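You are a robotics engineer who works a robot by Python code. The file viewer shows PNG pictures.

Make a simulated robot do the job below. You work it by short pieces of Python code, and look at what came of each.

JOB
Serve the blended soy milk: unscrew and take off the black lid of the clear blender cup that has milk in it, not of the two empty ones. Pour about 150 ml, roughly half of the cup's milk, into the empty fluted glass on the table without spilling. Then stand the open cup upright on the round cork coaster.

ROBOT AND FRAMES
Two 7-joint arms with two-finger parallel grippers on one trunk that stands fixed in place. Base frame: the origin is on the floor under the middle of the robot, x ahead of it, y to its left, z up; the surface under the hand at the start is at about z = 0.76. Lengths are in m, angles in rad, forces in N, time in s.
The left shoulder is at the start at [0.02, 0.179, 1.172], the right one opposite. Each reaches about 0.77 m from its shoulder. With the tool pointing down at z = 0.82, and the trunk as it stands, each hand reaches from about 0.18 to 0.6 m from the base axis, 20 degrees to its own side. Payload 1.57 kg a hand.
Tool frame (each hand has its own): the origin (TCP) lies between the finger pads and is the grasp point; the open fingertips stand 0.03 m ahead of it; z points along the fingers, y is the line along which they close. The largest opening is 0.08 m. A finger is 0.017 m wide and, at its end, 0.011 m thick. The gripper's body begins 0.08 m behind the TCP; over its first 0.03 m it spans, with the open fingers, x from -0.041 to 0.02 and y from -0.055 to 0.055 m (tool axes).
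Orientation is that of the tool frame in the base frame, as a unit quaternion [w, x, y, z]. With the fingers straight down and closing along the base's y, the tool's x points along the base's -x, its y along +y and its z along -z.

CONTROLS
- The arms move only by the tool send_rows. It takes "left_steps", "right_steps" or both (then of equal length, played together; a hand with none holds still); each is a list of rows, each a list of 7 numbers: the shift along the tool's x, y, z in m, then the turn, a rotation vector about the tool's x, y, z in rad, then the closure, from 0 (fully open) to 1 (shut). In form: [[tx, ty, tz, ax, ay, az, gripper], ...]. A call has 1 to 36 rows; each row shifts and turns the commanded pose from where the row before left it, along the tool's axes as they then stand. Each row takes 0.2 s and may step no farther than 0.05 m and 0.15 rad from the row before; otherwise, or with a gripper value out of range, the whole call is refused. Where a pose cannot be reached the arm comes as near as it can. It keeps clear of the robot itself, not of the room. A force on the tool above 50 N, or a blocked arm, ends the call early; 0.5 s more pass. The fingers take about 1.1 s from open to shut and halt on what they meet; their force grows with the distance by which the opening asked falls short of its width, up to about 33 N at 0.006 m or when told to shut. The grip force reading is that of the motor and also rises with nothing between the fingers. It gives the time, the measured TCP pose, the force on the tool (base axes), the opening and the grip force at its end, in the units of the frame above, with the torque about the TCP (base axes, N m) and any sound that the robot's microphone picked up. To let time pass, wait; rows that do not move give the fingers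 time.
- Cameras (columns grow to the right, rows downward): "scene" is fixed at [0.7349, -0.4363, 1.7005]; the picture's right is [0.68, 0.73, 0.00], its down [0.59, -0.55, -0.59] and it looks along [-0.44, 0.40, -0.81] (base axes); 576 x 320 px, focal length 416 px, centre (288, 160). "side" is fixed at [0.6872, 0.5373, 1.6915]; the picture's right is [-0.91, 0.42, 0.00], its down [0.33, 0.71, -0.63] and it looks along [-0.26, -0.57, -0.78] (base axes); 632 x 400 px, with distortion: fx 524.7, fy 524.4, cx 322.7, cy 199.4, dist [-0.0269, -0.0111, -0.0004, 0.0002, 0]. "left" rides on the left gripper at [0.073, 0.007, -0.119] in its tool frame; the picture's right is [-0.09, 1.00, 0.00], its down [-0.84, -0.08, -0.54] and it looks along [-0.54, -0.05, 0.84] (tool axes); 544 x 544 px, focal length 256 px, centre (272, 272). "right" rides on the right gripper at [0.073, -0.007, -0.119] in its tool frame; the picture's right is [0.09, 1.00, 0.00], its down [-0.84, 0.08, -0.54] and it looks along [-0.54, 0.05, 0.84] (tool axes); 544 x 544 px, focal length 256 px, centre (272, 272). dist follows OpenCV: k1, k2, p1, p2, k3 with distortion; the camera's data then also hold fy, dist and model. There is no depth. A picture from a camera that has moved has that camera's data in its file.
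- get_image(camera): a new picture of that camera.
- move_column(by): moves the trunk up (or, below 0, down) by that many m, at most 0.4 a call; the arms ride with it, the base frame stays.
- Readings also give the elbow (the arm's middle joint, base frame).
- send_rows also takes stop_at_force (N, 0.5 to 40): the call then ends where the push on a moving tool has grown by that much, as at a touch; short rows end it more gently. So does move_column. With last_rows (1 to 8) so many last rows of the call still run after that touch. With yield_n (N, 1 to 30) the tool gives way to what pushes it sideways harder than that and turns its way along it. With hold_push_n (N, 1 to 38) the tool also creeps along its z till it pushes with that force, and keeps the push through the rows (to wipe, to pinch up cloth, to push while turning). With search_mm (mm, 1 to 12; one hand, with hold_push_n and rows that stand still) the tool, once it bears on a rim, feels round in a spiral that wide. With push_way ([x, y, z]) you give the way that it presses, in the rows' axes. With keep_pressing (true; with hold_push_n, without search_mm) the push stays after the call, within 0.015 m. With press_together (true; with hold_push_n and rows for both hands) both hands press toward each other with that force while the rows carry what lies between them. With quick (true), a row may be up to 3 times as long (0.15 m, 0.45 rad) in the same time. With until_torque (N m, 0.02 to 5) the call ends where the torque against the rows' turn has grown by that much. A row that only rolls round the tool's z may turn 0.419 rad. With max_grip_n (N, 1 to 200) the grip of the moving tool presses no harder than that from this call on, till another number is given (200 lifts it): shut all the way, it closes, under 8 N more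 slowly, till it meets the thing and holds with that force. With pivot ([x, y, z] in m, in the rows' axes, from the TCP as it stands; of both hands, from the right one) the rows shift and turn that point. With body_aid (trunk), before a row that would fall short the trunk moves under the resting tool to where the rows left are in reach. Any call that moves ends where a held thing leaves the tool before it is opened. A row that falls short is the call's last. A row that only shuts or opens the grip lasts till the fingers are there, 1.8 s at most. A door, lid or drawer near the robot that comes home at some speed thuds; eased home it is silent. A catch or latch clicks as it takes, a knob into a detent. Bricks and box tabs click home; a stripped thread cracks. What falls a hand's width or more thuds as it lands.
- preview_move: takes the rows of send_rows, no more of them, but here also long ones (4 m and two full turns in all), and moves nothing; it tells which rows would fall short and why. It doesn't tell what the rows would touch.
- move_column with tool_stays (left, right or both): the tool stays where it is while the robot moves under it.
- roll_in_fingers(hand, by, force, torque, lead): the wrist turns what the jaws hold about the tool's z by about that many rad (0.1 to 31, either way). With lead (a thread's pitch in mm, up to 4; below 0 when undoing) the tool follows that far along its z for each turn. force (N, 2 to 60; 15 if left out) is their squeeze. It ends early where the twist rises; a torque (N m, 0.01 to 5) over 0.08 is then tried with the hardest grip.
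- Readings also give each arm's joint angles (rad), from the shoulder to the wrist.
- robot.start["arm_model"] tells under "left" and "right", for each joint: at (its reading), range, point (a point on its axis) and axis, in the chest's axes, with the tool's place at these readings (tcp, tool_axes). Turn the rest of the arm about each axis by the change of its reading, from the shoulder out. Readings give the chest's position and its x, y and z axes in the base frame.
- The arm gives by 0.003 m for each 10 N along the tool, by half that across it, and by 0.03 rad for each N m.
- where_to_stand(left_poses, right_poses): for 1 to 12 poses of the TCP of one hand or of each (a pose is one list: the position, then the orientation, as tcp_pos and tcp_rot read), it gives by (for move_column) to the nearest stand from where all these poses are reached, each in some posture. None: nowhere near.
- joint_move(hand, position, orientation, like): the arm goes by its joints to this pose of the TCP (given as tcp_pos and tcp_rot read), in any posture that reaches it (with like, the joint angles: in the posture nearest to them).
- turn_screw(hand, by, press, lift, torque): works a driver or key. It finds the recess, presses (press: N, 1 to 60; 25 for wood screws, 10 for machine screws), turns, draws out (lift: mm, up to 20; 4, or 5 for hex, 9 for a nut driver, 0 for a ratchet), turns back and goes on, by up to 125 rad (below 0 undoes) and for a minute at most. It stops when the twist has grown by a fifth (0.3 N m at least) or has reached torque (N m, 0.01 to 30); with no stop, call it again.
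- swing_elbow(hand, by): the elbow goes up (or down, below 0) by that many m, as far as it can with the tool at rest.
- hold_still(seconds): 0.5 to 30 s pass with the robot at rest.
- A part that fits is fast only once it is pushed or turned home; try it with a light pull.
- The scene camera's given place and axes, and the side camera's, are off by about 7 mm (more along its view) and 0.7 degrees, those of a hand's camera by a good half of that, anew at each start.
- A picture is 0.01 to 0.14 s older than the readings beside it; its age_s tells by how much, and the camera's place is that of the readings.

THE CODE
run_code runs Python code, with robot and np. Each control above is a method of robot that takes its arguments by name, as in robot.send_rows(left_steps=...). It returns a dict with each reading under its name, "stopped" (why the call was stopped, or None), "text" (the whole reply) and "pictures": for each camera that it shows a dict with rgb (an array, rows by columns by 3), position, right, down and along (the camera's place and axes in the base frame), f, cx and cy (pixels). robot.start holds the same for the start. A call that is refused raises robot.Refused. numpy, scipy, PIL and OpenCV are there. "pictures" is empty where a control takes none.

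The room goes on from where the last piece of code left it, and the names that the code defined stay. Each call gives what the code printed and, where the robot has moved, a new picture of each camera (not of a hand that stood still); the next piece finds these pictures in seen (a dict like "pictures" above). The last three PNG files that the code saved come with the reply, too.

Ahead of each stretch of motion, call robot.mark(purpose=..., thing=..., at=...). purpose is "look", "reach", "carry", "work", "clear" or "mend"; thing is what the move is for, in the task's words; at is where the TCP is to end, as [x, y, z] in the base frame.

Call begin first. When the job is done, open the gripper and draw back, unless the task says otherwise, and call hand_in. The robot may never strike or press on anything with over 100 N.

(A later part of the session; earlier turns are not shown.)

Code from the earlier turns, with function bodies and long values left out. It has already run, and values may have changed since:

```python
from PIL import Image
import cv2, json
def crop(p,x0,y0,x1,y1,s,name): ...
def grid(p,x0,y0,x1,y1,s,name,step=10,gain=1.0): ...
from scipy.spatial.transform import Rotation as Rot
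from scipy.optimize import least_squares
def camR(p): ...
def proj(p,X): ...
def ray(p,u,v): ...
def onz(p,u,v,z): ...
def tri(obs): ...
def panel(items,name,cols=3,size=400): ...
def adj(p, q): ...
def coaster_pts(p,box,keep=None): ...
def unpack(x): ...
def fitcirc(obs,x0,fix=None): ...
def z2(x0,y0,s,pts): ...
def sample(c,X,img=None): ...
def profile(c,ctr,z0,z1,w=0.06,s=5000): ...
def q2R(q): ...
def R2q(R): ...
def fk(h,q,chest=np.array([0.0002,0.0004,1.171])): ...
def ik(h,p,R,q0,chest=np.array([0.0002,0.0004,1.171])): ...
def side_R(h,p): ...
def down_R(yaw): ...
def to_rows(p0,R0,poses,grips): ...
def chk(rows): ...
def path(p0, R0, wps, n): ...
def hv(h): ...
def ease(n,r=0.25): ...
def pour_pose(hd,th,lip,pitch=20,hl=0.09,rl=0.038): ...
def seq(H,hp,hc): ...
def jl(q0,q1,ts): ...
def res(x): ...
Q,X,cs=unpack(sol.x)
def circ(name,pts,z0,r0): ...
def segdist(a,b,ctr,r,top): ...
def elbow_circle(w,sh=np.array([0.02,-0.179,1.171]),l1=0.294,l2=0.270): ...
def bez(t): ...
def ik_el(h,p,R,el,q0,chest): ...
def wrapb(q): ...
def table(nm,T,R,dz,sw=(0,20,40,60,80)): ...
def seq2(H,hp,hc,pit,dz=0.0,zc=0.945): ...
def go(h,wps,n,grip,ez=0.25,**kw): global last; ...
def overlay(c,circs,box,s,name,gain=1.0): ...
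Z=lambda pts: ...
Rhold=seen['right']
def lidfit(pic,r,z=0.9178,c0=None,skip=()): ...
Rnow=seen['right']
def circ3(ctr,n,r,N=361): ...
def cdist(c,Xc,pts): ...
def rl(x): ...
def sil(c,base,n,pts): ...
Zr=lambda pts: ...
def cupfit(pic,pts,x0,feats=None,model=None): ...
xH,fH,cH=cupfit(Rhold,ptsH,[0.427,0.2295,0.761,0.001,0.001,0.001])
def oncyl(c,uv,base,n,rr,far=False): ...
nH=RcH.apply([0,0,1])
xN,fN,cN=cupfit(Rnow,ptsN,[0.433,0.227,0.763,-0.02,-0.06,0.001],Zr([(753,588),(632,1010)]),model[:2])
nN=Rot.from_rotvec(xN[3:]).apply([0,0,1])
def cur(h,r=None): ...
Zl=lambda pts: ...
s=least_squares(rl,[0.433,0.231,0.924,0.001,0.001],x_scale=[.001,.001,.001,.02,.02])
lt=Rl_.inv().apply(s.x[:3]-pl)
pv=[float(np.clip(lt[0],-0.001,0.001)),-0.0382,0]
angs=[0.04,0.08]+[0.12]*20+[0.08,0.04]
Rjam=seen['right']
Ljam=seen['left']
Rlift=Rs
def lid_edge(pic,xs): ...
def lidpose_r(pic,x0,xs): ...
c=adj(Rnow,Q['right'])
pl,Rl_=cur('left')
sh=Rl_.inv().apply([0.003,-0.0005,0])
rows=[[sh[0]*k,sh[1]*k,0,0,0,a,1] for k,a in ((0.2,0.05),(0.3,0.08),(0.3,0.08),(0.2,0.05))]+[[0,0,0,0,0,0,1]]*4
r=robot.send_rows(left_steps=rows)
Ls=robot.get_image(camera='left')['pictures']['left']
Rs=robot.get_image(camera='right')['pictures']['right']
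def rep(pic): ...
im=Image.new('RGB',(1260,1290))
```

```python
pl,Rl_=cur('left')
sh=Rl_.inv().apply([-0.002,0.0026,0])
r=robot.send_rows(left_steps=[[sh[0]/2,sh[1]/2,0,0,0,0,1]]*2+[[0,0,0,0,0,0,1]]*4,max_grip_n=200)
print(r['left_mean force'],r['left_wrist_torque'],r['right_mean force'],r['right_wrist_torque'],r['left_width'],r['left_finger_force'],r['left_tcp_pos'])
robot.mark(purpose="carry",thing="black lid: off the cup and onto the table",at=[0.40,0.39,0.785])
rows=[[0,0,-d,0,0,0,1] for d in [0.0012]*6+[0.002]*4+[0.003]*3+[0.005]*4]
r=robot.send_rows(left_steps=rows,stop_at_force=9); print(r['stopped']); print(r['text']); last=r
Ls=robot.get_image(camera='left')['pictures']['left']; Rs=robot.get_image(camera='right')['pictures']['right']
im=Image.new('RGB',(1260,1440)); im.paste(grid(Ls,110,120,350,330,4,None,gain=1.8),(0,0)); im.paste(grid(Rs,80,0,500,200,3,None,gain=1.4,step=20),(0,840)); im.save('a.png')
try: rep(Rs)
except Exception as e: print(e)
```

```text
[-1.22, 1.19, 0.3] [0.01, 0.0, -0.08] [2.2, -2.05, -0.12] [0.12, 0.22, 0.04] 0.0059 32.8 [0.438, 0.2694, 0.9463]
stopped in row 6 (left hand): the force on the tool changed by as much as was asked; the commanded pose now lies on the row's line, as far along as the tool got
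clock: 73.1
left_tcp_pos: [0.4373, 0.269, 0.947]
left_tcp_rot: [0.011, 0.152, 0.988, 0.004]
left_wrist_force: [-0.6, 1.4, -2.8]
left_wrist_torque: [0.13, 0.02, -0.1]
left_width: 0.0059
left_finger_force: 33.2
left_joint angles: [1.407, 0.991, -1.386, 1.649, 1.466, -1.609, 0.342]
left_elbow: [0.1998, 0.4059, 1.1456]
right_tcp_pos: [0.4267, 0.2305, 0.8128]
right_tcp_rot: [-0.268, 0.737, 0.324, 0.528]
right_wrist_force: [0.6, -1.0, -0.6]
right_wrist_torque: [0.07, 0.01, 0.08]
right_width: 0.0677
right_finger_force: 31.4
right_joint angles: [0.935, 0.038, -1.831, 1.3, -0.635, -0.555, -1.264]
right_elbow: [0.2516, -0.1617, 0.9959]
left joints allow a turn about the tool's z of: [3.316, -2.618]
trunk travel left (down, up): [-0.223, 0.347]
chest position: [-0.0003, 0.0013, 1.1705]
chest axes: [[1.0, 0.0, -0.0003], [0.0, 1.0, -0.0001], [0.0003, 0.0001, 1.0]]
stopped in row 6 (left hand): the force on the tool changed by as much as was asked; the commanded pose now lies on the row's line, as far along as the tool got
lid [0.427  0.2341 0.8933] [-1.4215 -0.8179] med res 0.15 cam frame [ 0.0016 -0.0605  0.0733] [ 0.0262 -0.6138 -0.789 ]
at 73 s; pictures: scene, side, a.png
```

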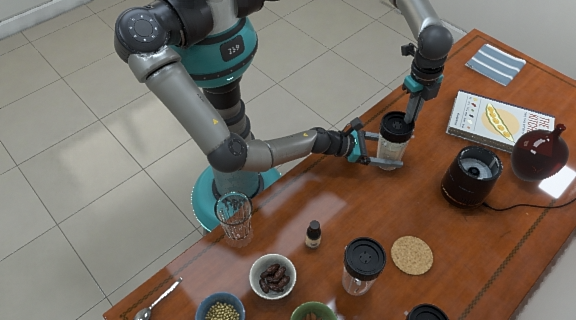

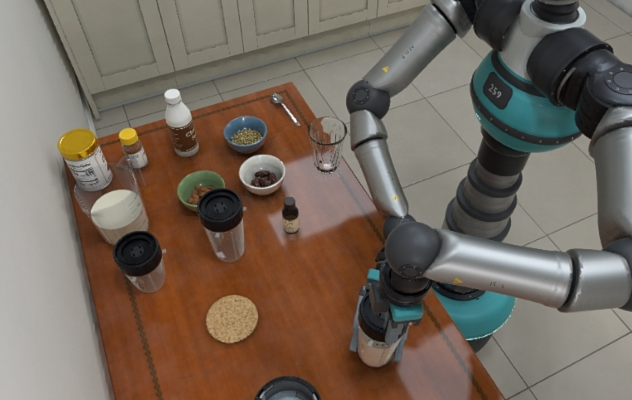

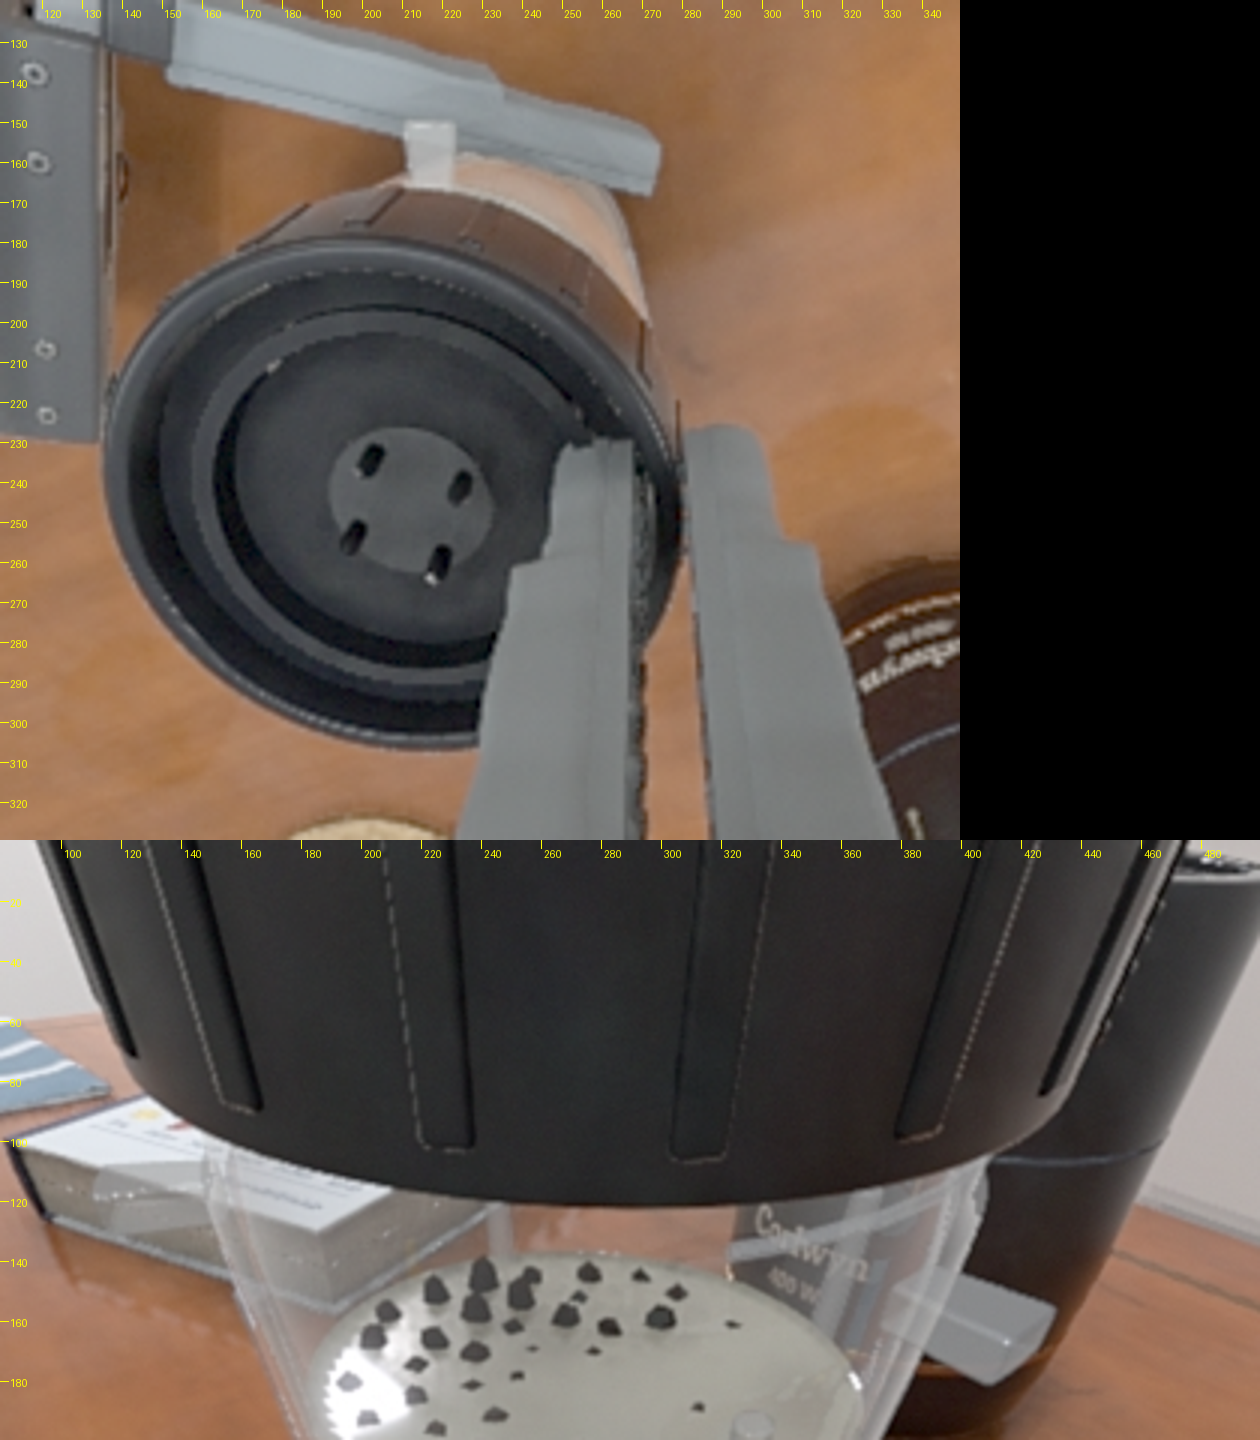

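```python
Rcur=Rs
im=Image.new('RGB',(1400,1400))
im.paste(grid(Rhold,120,80,220,180,7,None,gain=1.6),(0,0)); im.paste(grid(Rhold,350,105,450,205,7,None,gain=1.6),(700,0))
im.paste(grid(Rcur,100,65,200,165,7,None,gain=1.6),(0,700)); im.paste(grid(Rcur,350,75,450,175,7,None,gain=1.6),(700,700)); im.save('a.png')
sc=robot.get_image(camera='scene')['pictures']['scene']; sd=robot.get_image(camera='side')['pictures']['side']
im=Image.new('RGB',(1400,800)); im.paste(grid(sc,362,100,422,175,11,None,gain=1.6),(0,0)); im.paste(grid(sd,350,295,415,370,11,None,gain=1.6),(680,0)); im.save('b.png')
```

```text
at 73 s; pictures: a.png, b.png
```

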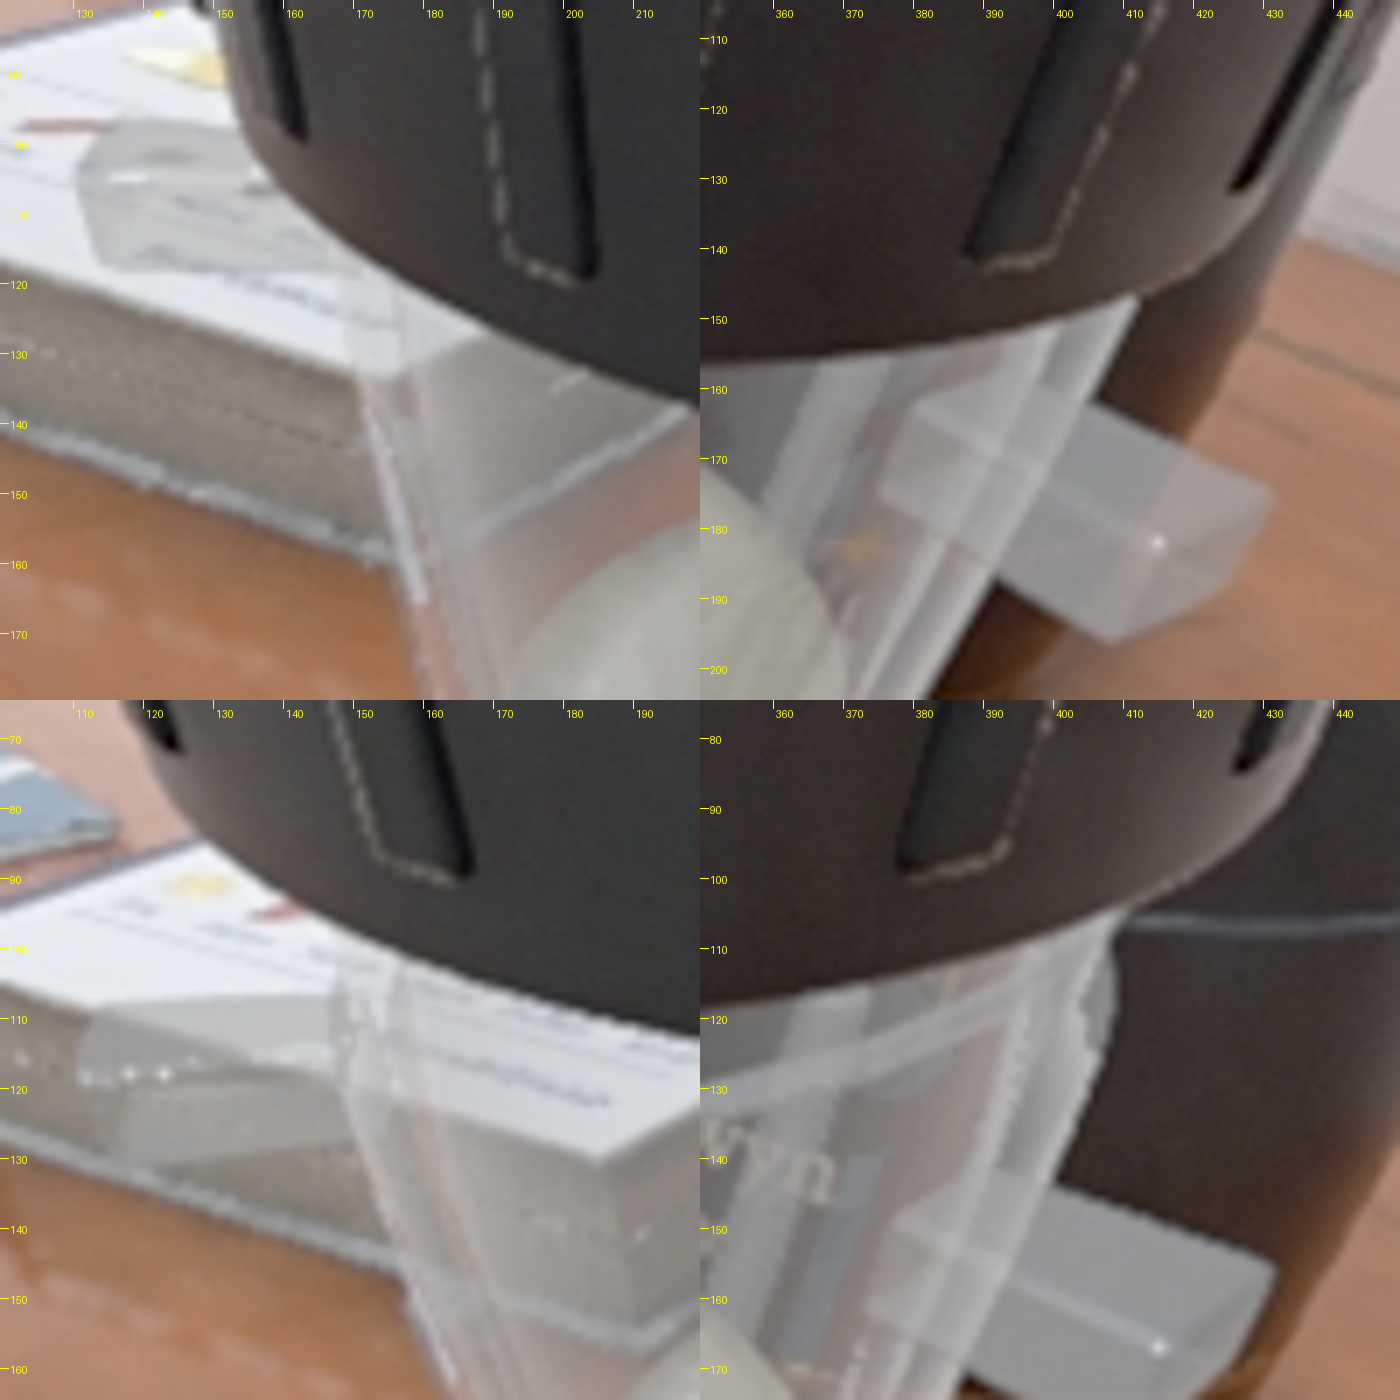

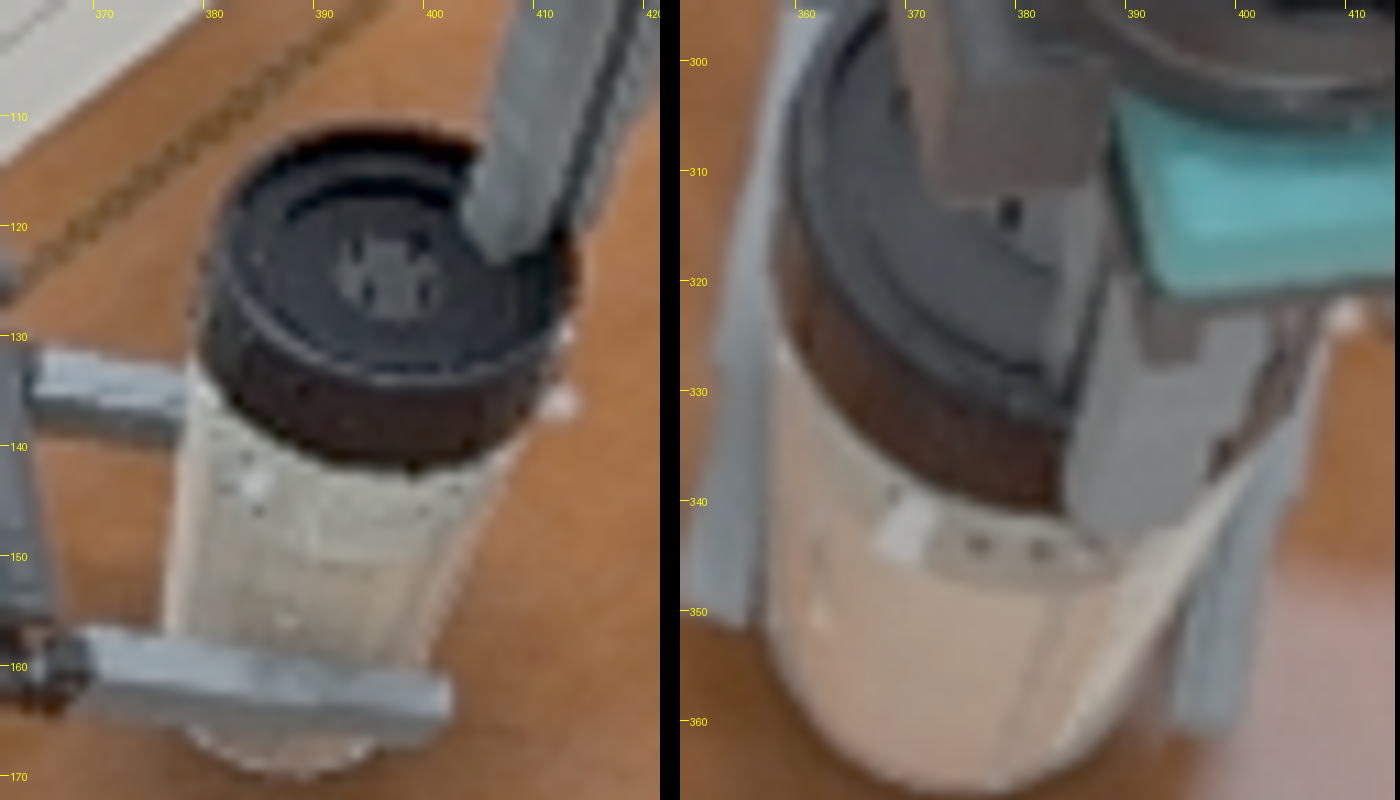

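```python
def axd(pic,pts,xs):
    x,fu,_=lidpose_r(pic,[0.429,0.231,0.89,0.001,0.001],xs); c=adj(pic,Q['right']); n=np.array([x[3],x[4],1]); n/=np.linalg.norm(n)
    for u,v in pts:
        o,d=ray(c,u,v); ts=np.linspace(0.02,0.3,5600); Pp=o+np.outer(ts,d)-x[:3]; h=Pp@n; rr=np.linalg.norm(Pp-np.outer(h,n),axis=1); i=rr.argmin()
        print((u,v),'h',round(h[i]*1e3,1),'r',round(rr[i]*1e3,2))
    return x,c,n
print('tight'); axd(Rhold,[(168.5,122),(170.5,134),(174,152),(177.5,167),(412,147),(406,160),(391.5,188),(383,203)],range(157,436,4))
print('now'); x,c,n=axd(Rcur,[(147,108),(147.5,118),(151,131),(156,146),(407.5,107),(409,116),(404.5,130),(400,143.5),(387.5,171)],range(126,436,4))
# thread ridge on the near side
for uv in ((322,137),(350,131),(372,125),(393,115)):
    p=oncyl(c,uv,x[:3],n,0.039)-x[:3]; print('ridge',uv,'h',round(p@n*1e3,1),'az',round(np.degrees(np.arctan2(p[1],p[0]))%360))
```

```text
tight
(168.5, 122) h -6.2 r 39.55
(170.5, 134) h -9.5 r 39.63
(174, 152) h -15.0 r 39.61
(177.5, 167) h -20.0 r 39.41
(412, 147) h -4.3 r 39.09
(406, 160) h -8.1 r 39.16
(391.5, 188) h -17.6 r 38.89
(383, 203) h -23.5 r 38.5
now
(147, 108) h -7.4 r 38.83
(147.5, 118) h -9.7 r 39.52
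(151, 131) h -13.0 r 39.73
(156, 146) h -17.4 r 39.72
(407.5, 107) h -5.2 r 38.27
(409, 116) h -7.0 r 39.49
(404.5, 130) h -10.5 r 39.78
(400, 143.5) h -14.1 r 40.03
(387.5, 171) h -22.9 r 39.67
ridge (322, 137) h -885.6 az 211
ridge (350, 131) h -885.1 az 212
ridge (372, 125) h -884.9 az 212
ridge (393, 115) h -884.3 az 213
at 73 s; pictures: none, as the robot has not moved
```

```python
for nm,pic,xs,uv in (('tight',Rhold,range(157,436,4),(431.5,175)),('loose',Rnow,range(130,430,4),(430.2,159.5)),('now',Rcur,range(126,436,4),(431.5,156))):
    x,fu,_=lidpose_r(pic,[0.429,0.231,0.89,0.001,0.001],xs); c=adj(pic,Q['right']); n=np.array([x[3],x[4],1]); n/=np.linalg.norm(n)
    o,d=ray(c,*uv); ts=np.linspace(0.05,0.2,5600); Pp=o+np.outer(ts,d)-x[:3]; h=Pp@n; rr=np.linalg.norm(Pp-np.outer(h,n),axis=1); i=rr.argmin(); j=i+np.abs(rr[i:]-0.051).argmin()
    print(nm,'tab h',round(h[j]*1e3,1),'rmin',round(rr[i]*1e3,1),'az',round(np.degrees(np.arctan2(Pp[j,1],Pp[j,0]))))
pl,Rl_=cur('left')
yl=Rl_.apply([0,1,0]); yl[2]=0; yl/=np.linalg.norm(yl)
lidc=(pl-0.038*yl+Rl_.apply([0,0,0.025])*[1,1,0])[:2]; print('lid centre',lidc)
robot.mark(purpose="mend",thing="black lid: grip it centrally from inside its rim",at=[float(lidc[0]),float(lidc[1]),0.945])
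yaw0=np.degrees(np.arctan2(*Rl_.apply([1,0,0])[[1,0]])); print(yaw0)
T1=np.r_[lidc,0.964]; 
ps=[(pl,Rl_),(pl+[0,0,0.006],Rl_),(pl+[0,0,0.014],Rl_),(pl+[0,0,0.017],Rl_)]
g=[0.80]*4
p4=ps[-1][0]; n=24; s=ease(n,0.25); R_a=down_R(yaw0); dR=(Rl_*R_a.inv()).as_rotvec()
for t in s:
    k=min(1,t*2.0); k=k*k*(3-2*k)
    ps.append((p4+(T1-p4)*k,Rot.from_rotvec(dR*(1-k))*down_R(yaw0-165*t))); g.append(0.80-0.3*k)
rows=to_rows(pl,Rl_,ps,g); print(chk(rows))
r=robot.send_rows(left_steps=rows); print(r['stopped']); print(r['text']); last=r
Ls=robot.get_image(camera='left')['pictures']['left']; Rs=robot.get_image(camera='right')['pictures']['right']
rep(Rs); print(lidfit(Ls,last,z=0.9235,c0=lidc))
im=Image.new('RGB',(1260,1440)); im.paste(grid(Ls,160,120,400,330,4,None,gain=1.8),(0,0)); im.paste(grid(Rs,80,0,500,200,3,None,gain=1.4,step=20),(0,840)); im.save('a.png')
```

```text
tight tab h -15.4 rmin 47.4 az -55
loose tab h -17.4 rmin 49.4 az -59
now tab h -19.1 rmin 49.1 az -55
lid centre [0.4265 0.2329]
162.50105284090273
(np.float64(0.008), np.float64(0.1515))
Traceback (most recent call last):
  File "code54", line 19, in <module>
    r=robot.send_rows(left_steps=rows); print(r['stopped']); print(r['text']); last=r
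Refused: row 11 steps farther than a row can; nothing moved
at 73 s; pictures: scene, side
```

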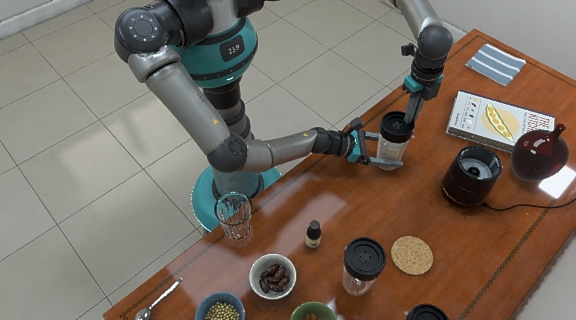

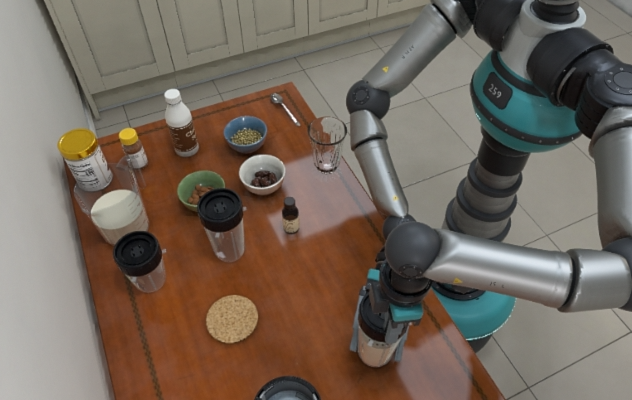

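```python
ps=[(pl,Rl_),(pl+[0,0,0.006],Rl_),(pl+[0,0,0.014],Rl_),(pl+[0,0,0.017],Rl_)]
g=[0.80]*4
n=26; s=ease(n,0.25)
for t in s:
    k=min(1,t*2.0); k=k*k*(3-2*k)
    ps.append((p4+(T1-p4)*k,Rot.from_rotvec(dR*(1-k))*down_R(yaw0-165*t))); g.append(0.80-0.3*k)
rows=to_rows(pl,Rl_,ps,g); print(chk(rows))
r=robot.send_rows(left_steps=rows); print(r['stopped']); print(r['text']); last=r
Ls=robot.get_image(camera='left')['pictures']['left']; Rs=robot.get_image(camera='right')['pictures']['right']
rep(Rs); print(lidfit(Ls,last,z=0.9235,c0=lidc))
im=Image.new('RGB',(1260,1440)); im.paste(grid(Ls,160,120,400,330,4,None,gain=1.8),(0,0)); im.paste(grid(Rs,80,0,500,200,3,None,gain=1.4,step=20),(0,840)); im.save('a.png')
```

```text
(np.float64(0.008), np.float64(0.1398))
None
clock: 79.7
left_tcp_pos: [0.4273, 0.234, 0.9649]
left_tcp_rot: [0.003, 1.0, -0.019, 0.001]
left_wrist_force: [-0.3, -0.3, 0.6]
left_wrist_torque: [0.01, -0.05, -0.03]
left_width: 0.0399
left_finger_force: 0.0
left_joint angles: [1.487, 0.944, -1.433, 1.71, 1.536, -1.642, -2.419]
left_elbow: [0.2118, 0.3969, 1.1563]
right_tcp_pos: [0.4271, 0.2307, 0.8126]
right_tcp_rot: [-0.266, 0.738, 0.324, 0.529]
right_wrist_force: [0.1, 0.1, 0.0]
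right_wrist_torque: [-0.01, 0.04, -0.03]
right_width: 0.0677
right_finger_force: 31.5
right_joint angles: [0.946, 0.038, -1.834, 1.312, -0.614, -0.564, -1.276]
right_elbow: [0.2513, -0.1632, 0.9897]
left joints allow a turn about the tool's z of: [0.524, -5.411]
trunk travel left (down, up): [-0.223, 0.347]
chest position: [-0.0008, -0.0002, 1.1665]
chest axes: [[1.0, 0.0, -0.0003], [0.0, 1.0, -0.0001], [0.0003, 0.0001, 1.0]]
lid [0.4294 0.2363 0.8915] [-0.6922  0.7847] med res 0.16 cam frame [ 0.002  -0.061   0.0761] [ 0.0211 -0.6348 -0.7724]
(array([0.4253, 0.2327]), np.float64(0.04145955668010572), array([-0.002 ,  0.0011,  0.0414]))
at 80 s; pictures: scene, left, side, a.png
```

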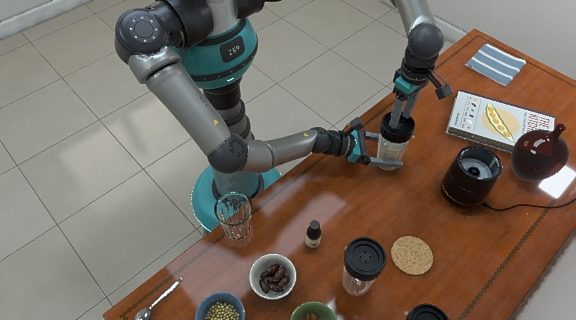

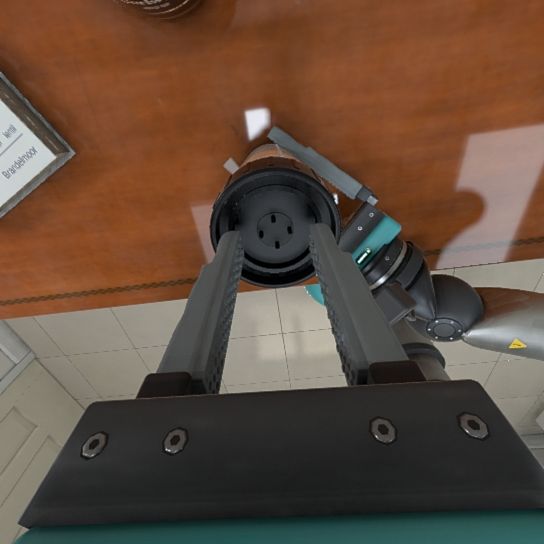

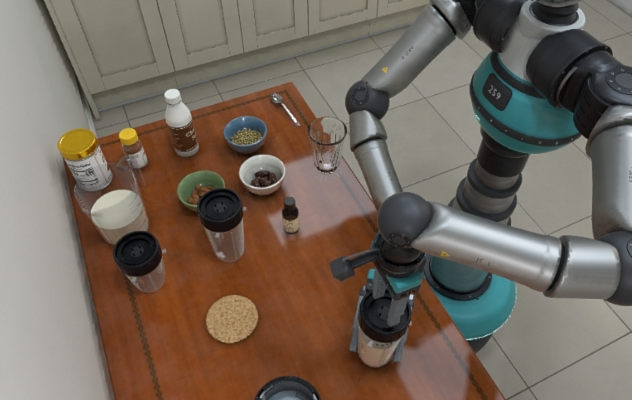

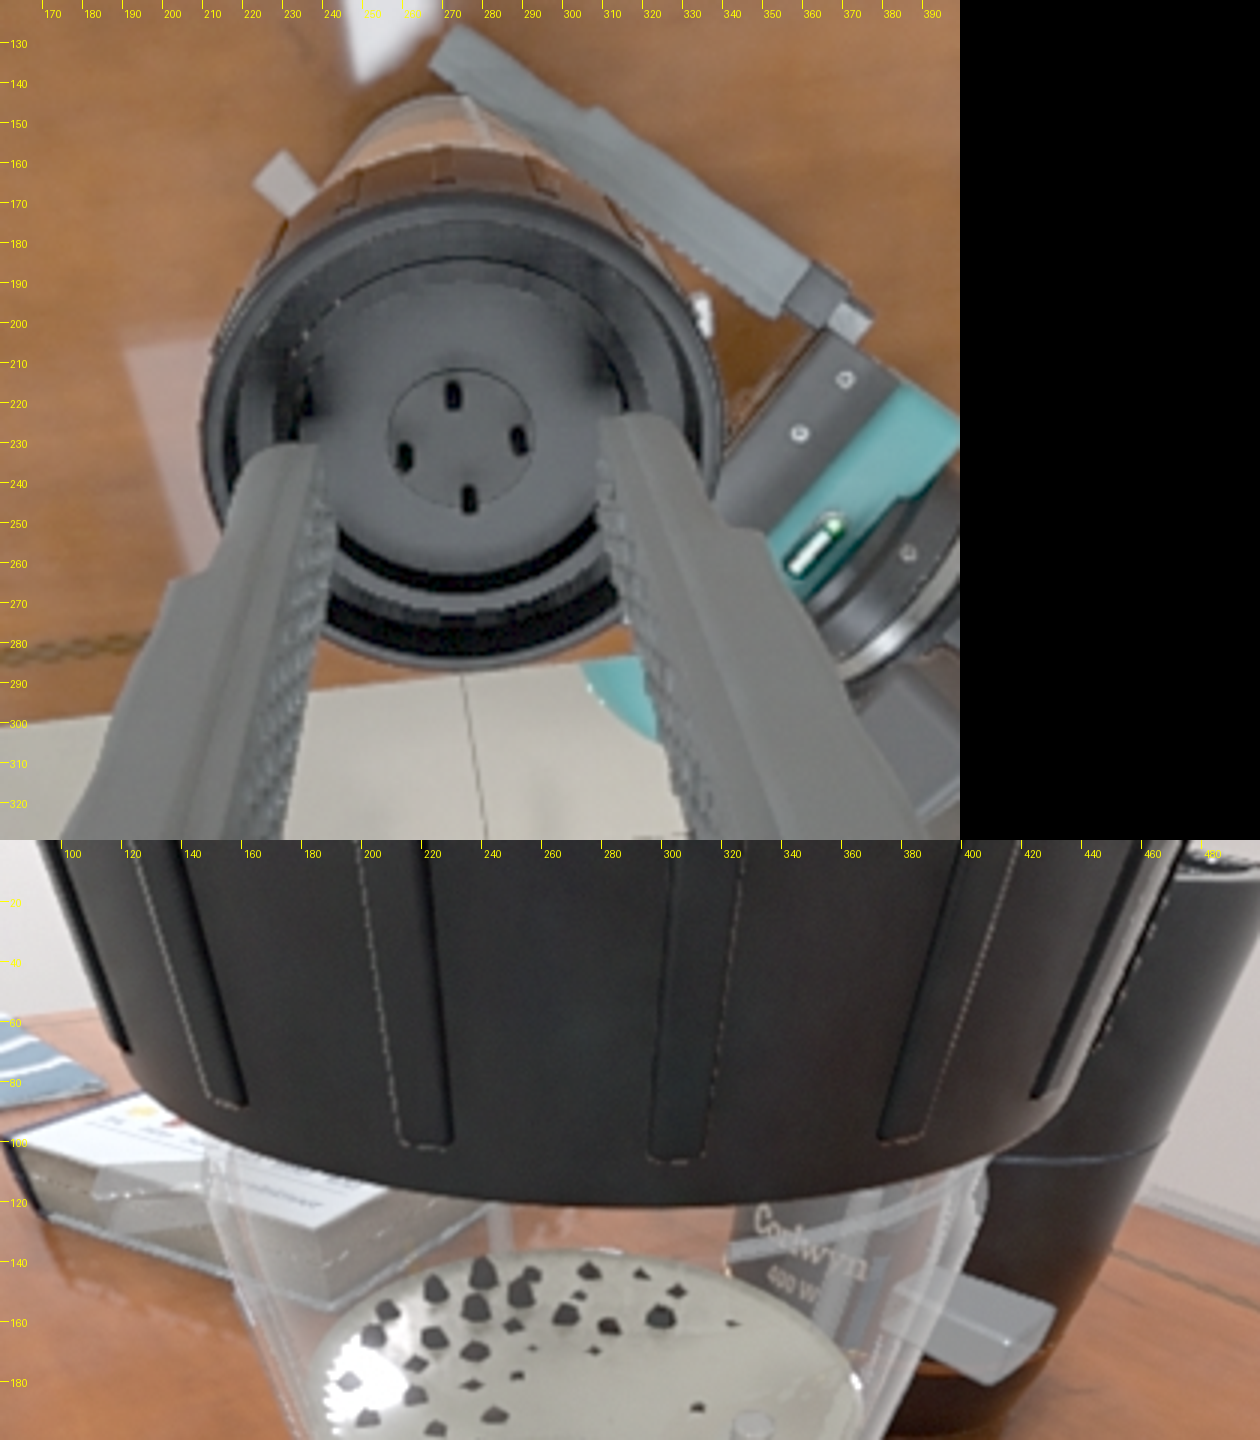

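```python
cL=adj(seen['left'],Q['left']); pl,Rl_=cur('left')
d=onz(cL,274.6,229,0.9145); lt=Rl_.inv().apply(d-pl); print(d,lt)
dx,dy=float(lt[0]),float(lt[1]); assert abs(dx)<0.004 and abs(dy)<0.004
rows=[[dx/3,dy/3,0.004,0,0,0,0.5]]*3+[[0,0,0.0015,0,0,0,0.5]]*9
robot.mark(purpose="reach",thing="black lid, inside its rim",at=[float(d[0]),float(d[1]),0.9445])
r=robot.send_rows(left_steps=rows,stop_at_force=3.0); print(r['stopped'],r['left_tcp_pos'],r['left_wrist_force']); last=r
assert r['left_tcp_pos'][2]<0.948
r=robot.send_rows(left_steps=[[0,0,0,0,0,0,0.42],[0,0,0,0,0,0,0.36],[0,0,0,0,0,0,0.30],[0,0,0,0,0,0,0.22],[0,0,0,0,0,0,0.22],[0,0,0,0,0,0,0.22]]); print(r['stopped']); print(r['text']); last=r
Ls=robot.get_image(camera='left')['pictures']['left']; Rs=robot.get_image(camera='right')['pictures']['right']
im=Image.new('RGB',(1260,1440)); im.paste(grid(Ls,160,130,400,340,4,None,gain=1.8),(0,0)); im.paste(grid(Rs,80,0,500,200,3,None,gain=1.4,step=20),(0,840)); im.save('a.png')
```

```text
[0.426  0.2325 0.9145] [-0.0014  0.0013  0.0504]
stopped in row 10 (left hand): the force on the tool changed by as much as was asked; the commanded pose now lies on the row's line, as far along as the tool got [0.4257, 0.2304, 0.946] [-0.3, -0.1, -1.3]
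None
clock: 93.2
left_tcp_pos: [0.4257, 0.2301, 0.9453]
left_tcp_rot: [0.002, 1.0, -0.018, 0.0]
left_wrist_force: [0.3, 0.4, -1.2]
left_mean force: [0.26, 0.8, -0.96]
left_wrist_torque: [0.02, 0.0, 0.0]
left_width: 0.0527
left_finger_force: 0.0
left_joint angles: [1.449, 0.946, -1.443, 1.719, 1.506, -1.606, -2.41]
left_elbow: [0.214, 0.399, 1.1425]
right_tcp_pos: [0.4276, 0.2303, 0.811]
right_tcp_rot: [-0.267, 0.738, 0.323, 0.528]
right_wrist_force: [-0.3, 0.4, 1.1]
right_mean force: [0.61, -0.1, 0.51]
right_wrist_torque: [0.08, 0.08, -0.03]
right_width: 0.0677
right_finger_force: 31.2
right_joint angles: [0.941, 0.04, -1.833, 1.307, -0.621, -0.56, -1.271]
right_elbow: [0.2533, -0.1614, 0.9904]
left joints allow a turn about the tool's z of: [0.524, -5.411]
trunk travel left (down, up): [-0.22, 0.35]
chest position: [-0.001, -0.0004, 1.1665]
chest axes: [[1.0, 0.0, -0.0001], [0.0, 1.0, 0.0], [0.0001, 0.0, 1.0]]
at 94 s; pictures: scene, left, side, a.png
```

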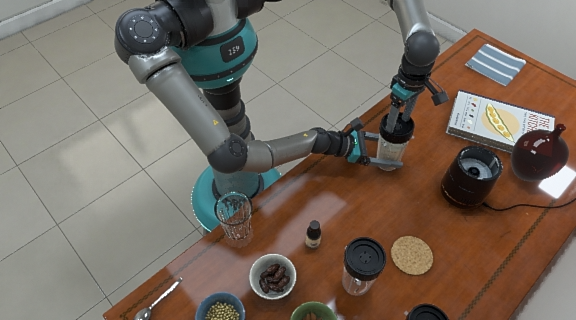

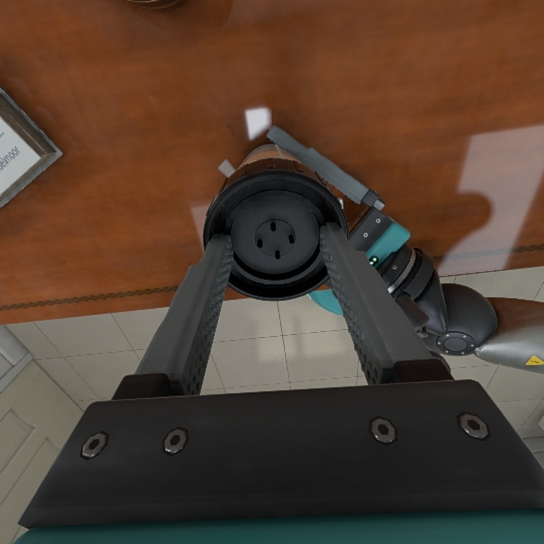

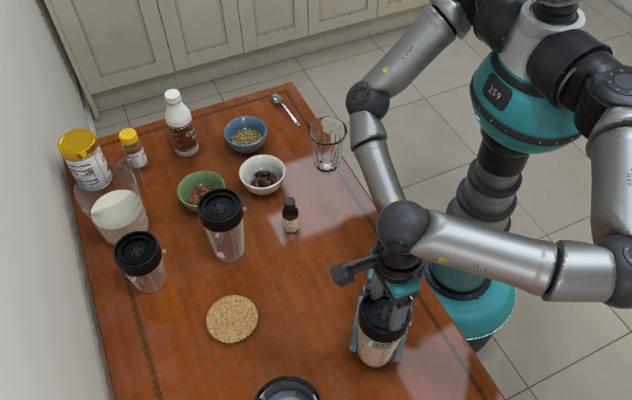

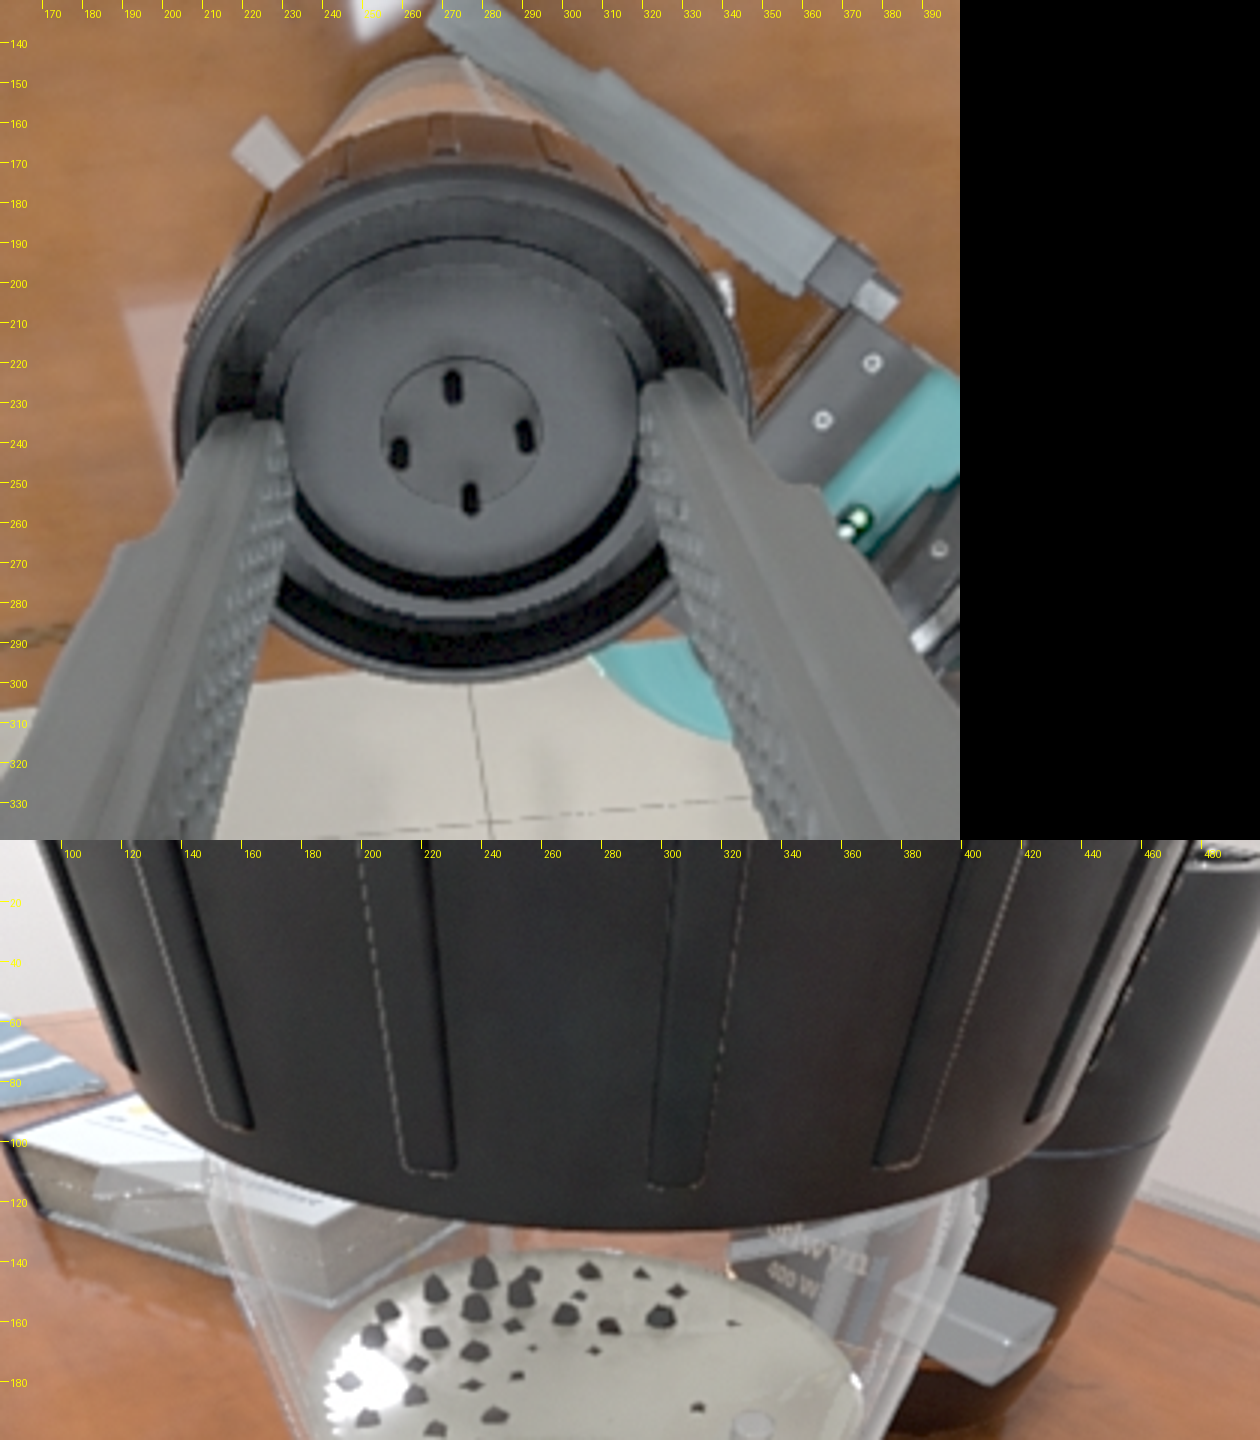

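```python
robot.mark(purpose="work",thing="black lid of the blender cup with milk: unscrew",at=[0.426,0.231,0.947])
angs=[0.03,0.05,0.06,0.08]+[0.1]*7+[0.06]
rows=[[0,0,-0.0046/(2*np.pi)*a,0,0,-a,0.2] for a in angs]
r=robot.send_rows(left_steps=rows,until_torque=0.6); print(r['stopped']); print(r['text']); last=r
Ls=robot.get_image(camera='left')['pictures']['left']; Rs=robot.get_image(camera='right')['pictures']['right']
im=Image.new('RGB',(1260,1440)); im.paste(grid(Ls,160,130,400,340,4,None,gain=1.8),(0,0)); im.paste(grid(Rs,80,0,500,200,3,None,gain=1.4,step=20),(0,840)); im.save('a.png')
```

```text
None
clock: 97.2
left_tcp_pos: [0.4261, 0.2296, 0.9457]
left_tcp_rot: [0.006, 0.89, 0.456, 0.0]
left_wrist_force: [1.1, 1.1, -0.4]
left_wrist_torque: [0.01, -0.07, -0.01]
left_width: 0.0527
left_finger_force: 0.1
left_joint angles: [1.415, 0.946, -1.412, 1.717, 1.491, -1.606, -1.433]
left_elbow: [0.2111, 0.4, 1.147]
right_tcp_pos: [0.4274, 0.2302, 0.811]
right_tcp_rot: [-0.266, 0.738, 0.323, 0.529]
right_wrist_force: [-0.4, -0.3, 0.6]
right_wrist_torque: [0.0, -0.01, 0.01]
right_width: 0.0677
right_finger_force: 31.3
right_joint angles: [0.929, 0.035, -1.827, 1.292, -0.642, -0.552, -1.26]
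right_elbow: [0.2466, -0.1622, 0.9908]
left joints allow a turn about the tool's z of: [1.571, -4.363]
trunk travel left (down, up): [-0.22, 0.35]
chest position: [-0.0012, -0.0001, 1.1713]
chest axes: [[1.0, 0.0, 0.0001], [0.0, 1.0, 0.0], [-0.0001, 0.0, 1.0]]
at 98 s; pictures: scene, left, side, a.png
```

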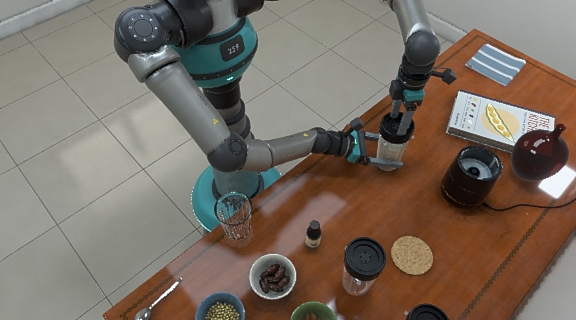

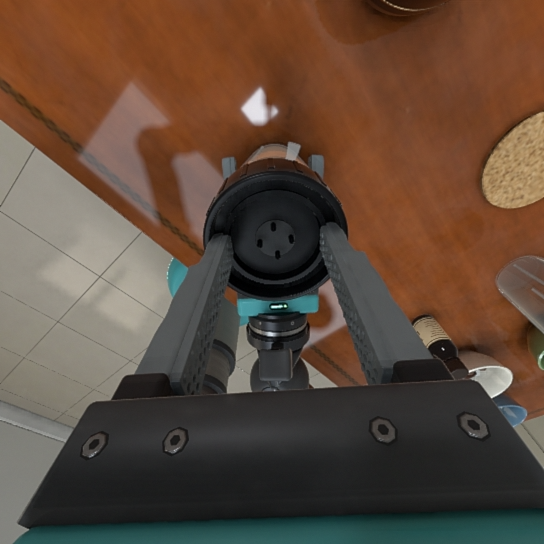

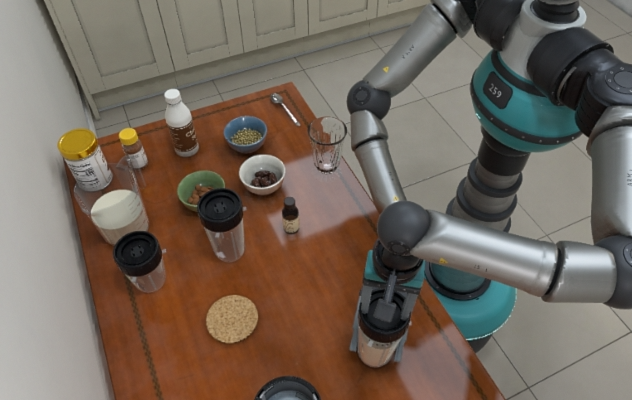

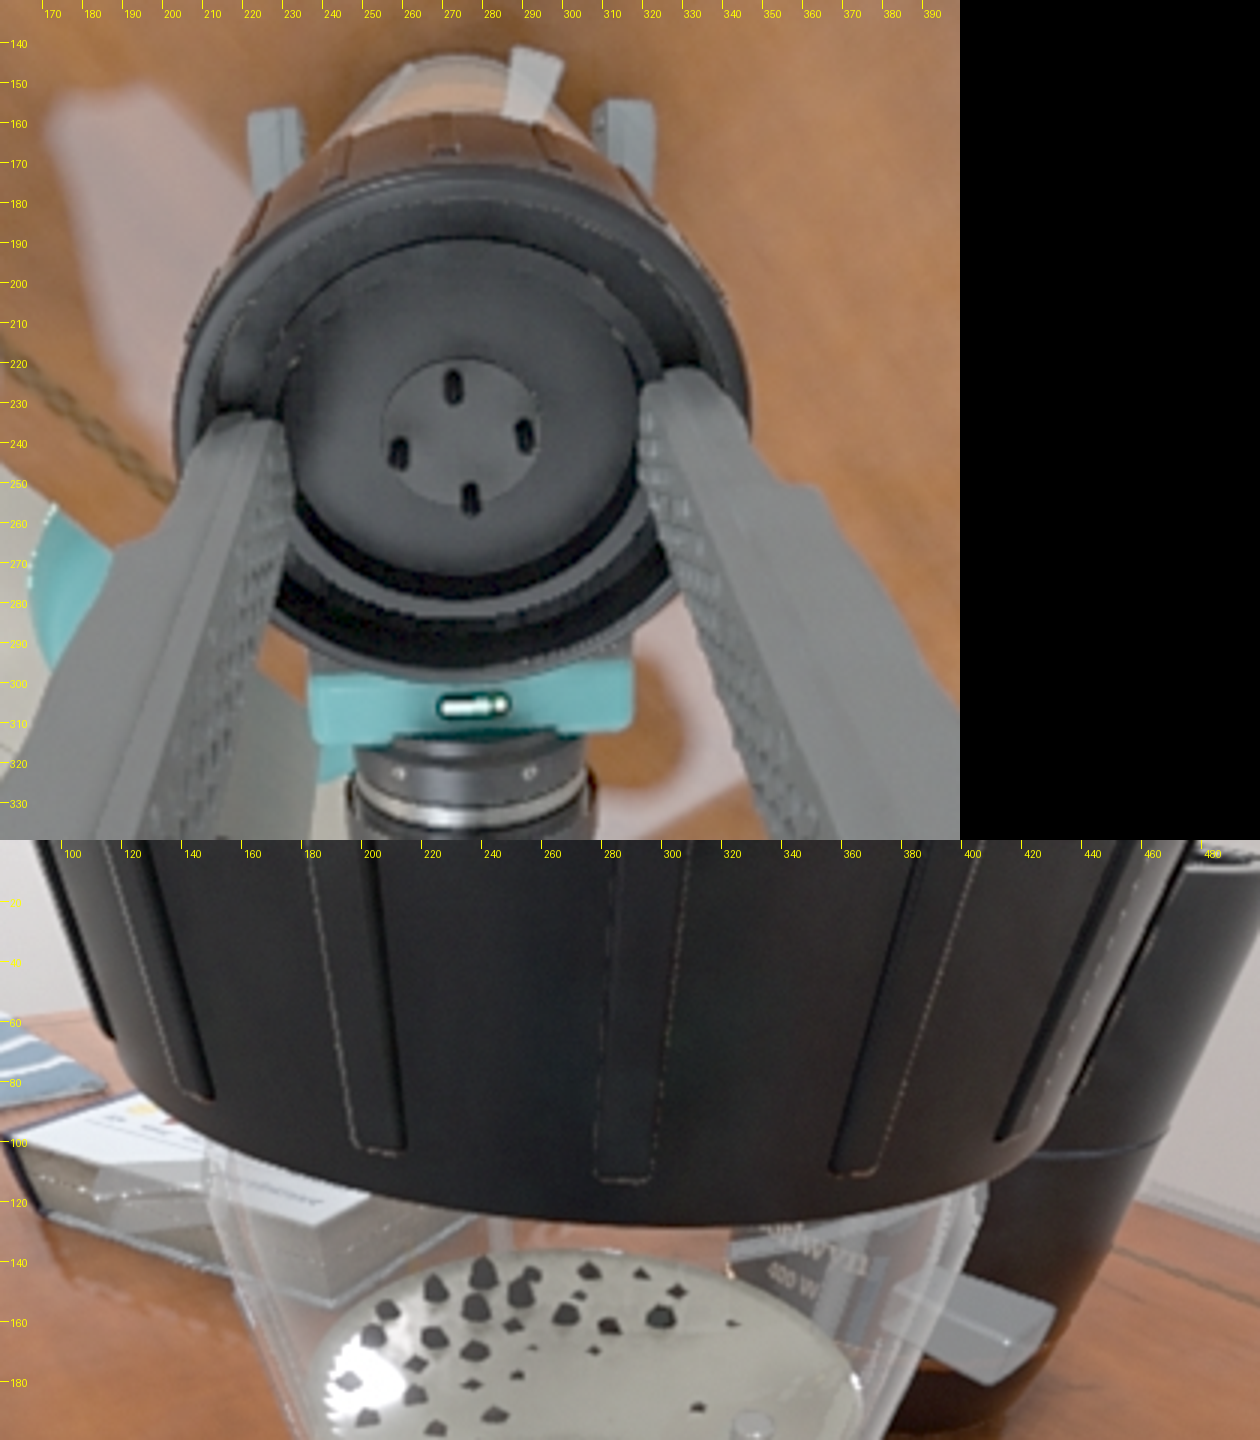

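```python
angs=[0.06,0.14]+[0.2]*19+[0.14,0.06]; print(sum(angs))
rows=[[0,0,-0.0036/(2*np.pi)*a,0,0,-a,0.2] for a in angs]
try:
    r=robot.send_rows(left_steps=rows,until_torque=0.6)
except robot.Refused as e:
    print('refused',e)
    angs=[0.05,0.1]+[0.145]*27+[0.09,0.04]
    rows=[[0,0,-0.0036/(2*np.pi)*a,0,0,-a,0.2] for a in angs]
    r=robot.send_rows(left_steps=rows,until_torque=0.6)
print(r['stopped']); print(r['text']); last=r
if not r['stopped']:
    robot.mark(purpose="carry",thing="black lid: off the cup and onto the table",at=[0.39,0.37,0.81])
    rows=[[0,0,-d,0,0,0,0.2] for d in [0.001]+[0.0015]*4+[0.002]*2+[0.003]*2+[0.005]*6]
    r=robot.send_rows(left_steps=rows,stop_at_force=4.5); print(r['stopped']); print(r['text']); last=r
```

```text
4.2
stopped in row 8 (left hand): the torque grew by the amount asked; the commanded pose is now the measured one
clock: 101.8
left_tcp_pos: [0.4259, 0.2317, 0.9472]
left_tcp_rot: [0.004, 0.558, 0.83, 0.002]
left_wrist_force: [2.6, -0.7, -0.7]
left_wrist_torque: [-0.01, -0.14, 0.24]
left_width: 0.0527
left_finger_force: 0.1
left_joint angles: [1.447, 0.946, -1.426, 1.724, 1.501, -1.618, -0.41]
left_elbow: [0.2109, 0.3997, 1.1427]
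right_tcp_pos: [0.4248, 0.2309, 0.8106]
right_tcp_rot: [-0.269, 0.734, 0.333, 0.527]
right_wrist_force: [-2.3, -0.3, 0.6]
right_wrist_torque: [-0.12, -0.13, -0.2]
right_width: 0.068
right_finger_force: 33.0
right_joint angles: [0.955, 0.047, -1.84, 1.323, -0.613, -0.55, -1.281]
right_elbow: [0.2566, -0.1664, 0.9895]
left joints allow a turn about the tool's z of: [2.443, -3.316]
trunk travel left (down, up): [-0.216, 0.354]
chest position: [0.0008, 0.0003, 1.1626]
chest axes: [[1.0, 0.0, -0.0001], [0.0, 1.0, 0.0001], [0.0001, -0.0001, 1.0]]
stopped in row 8 (left hand): the torque grew by the amount asked; the commanded pose is now the measured one
at 102 s; pictures: scene, left, side
```

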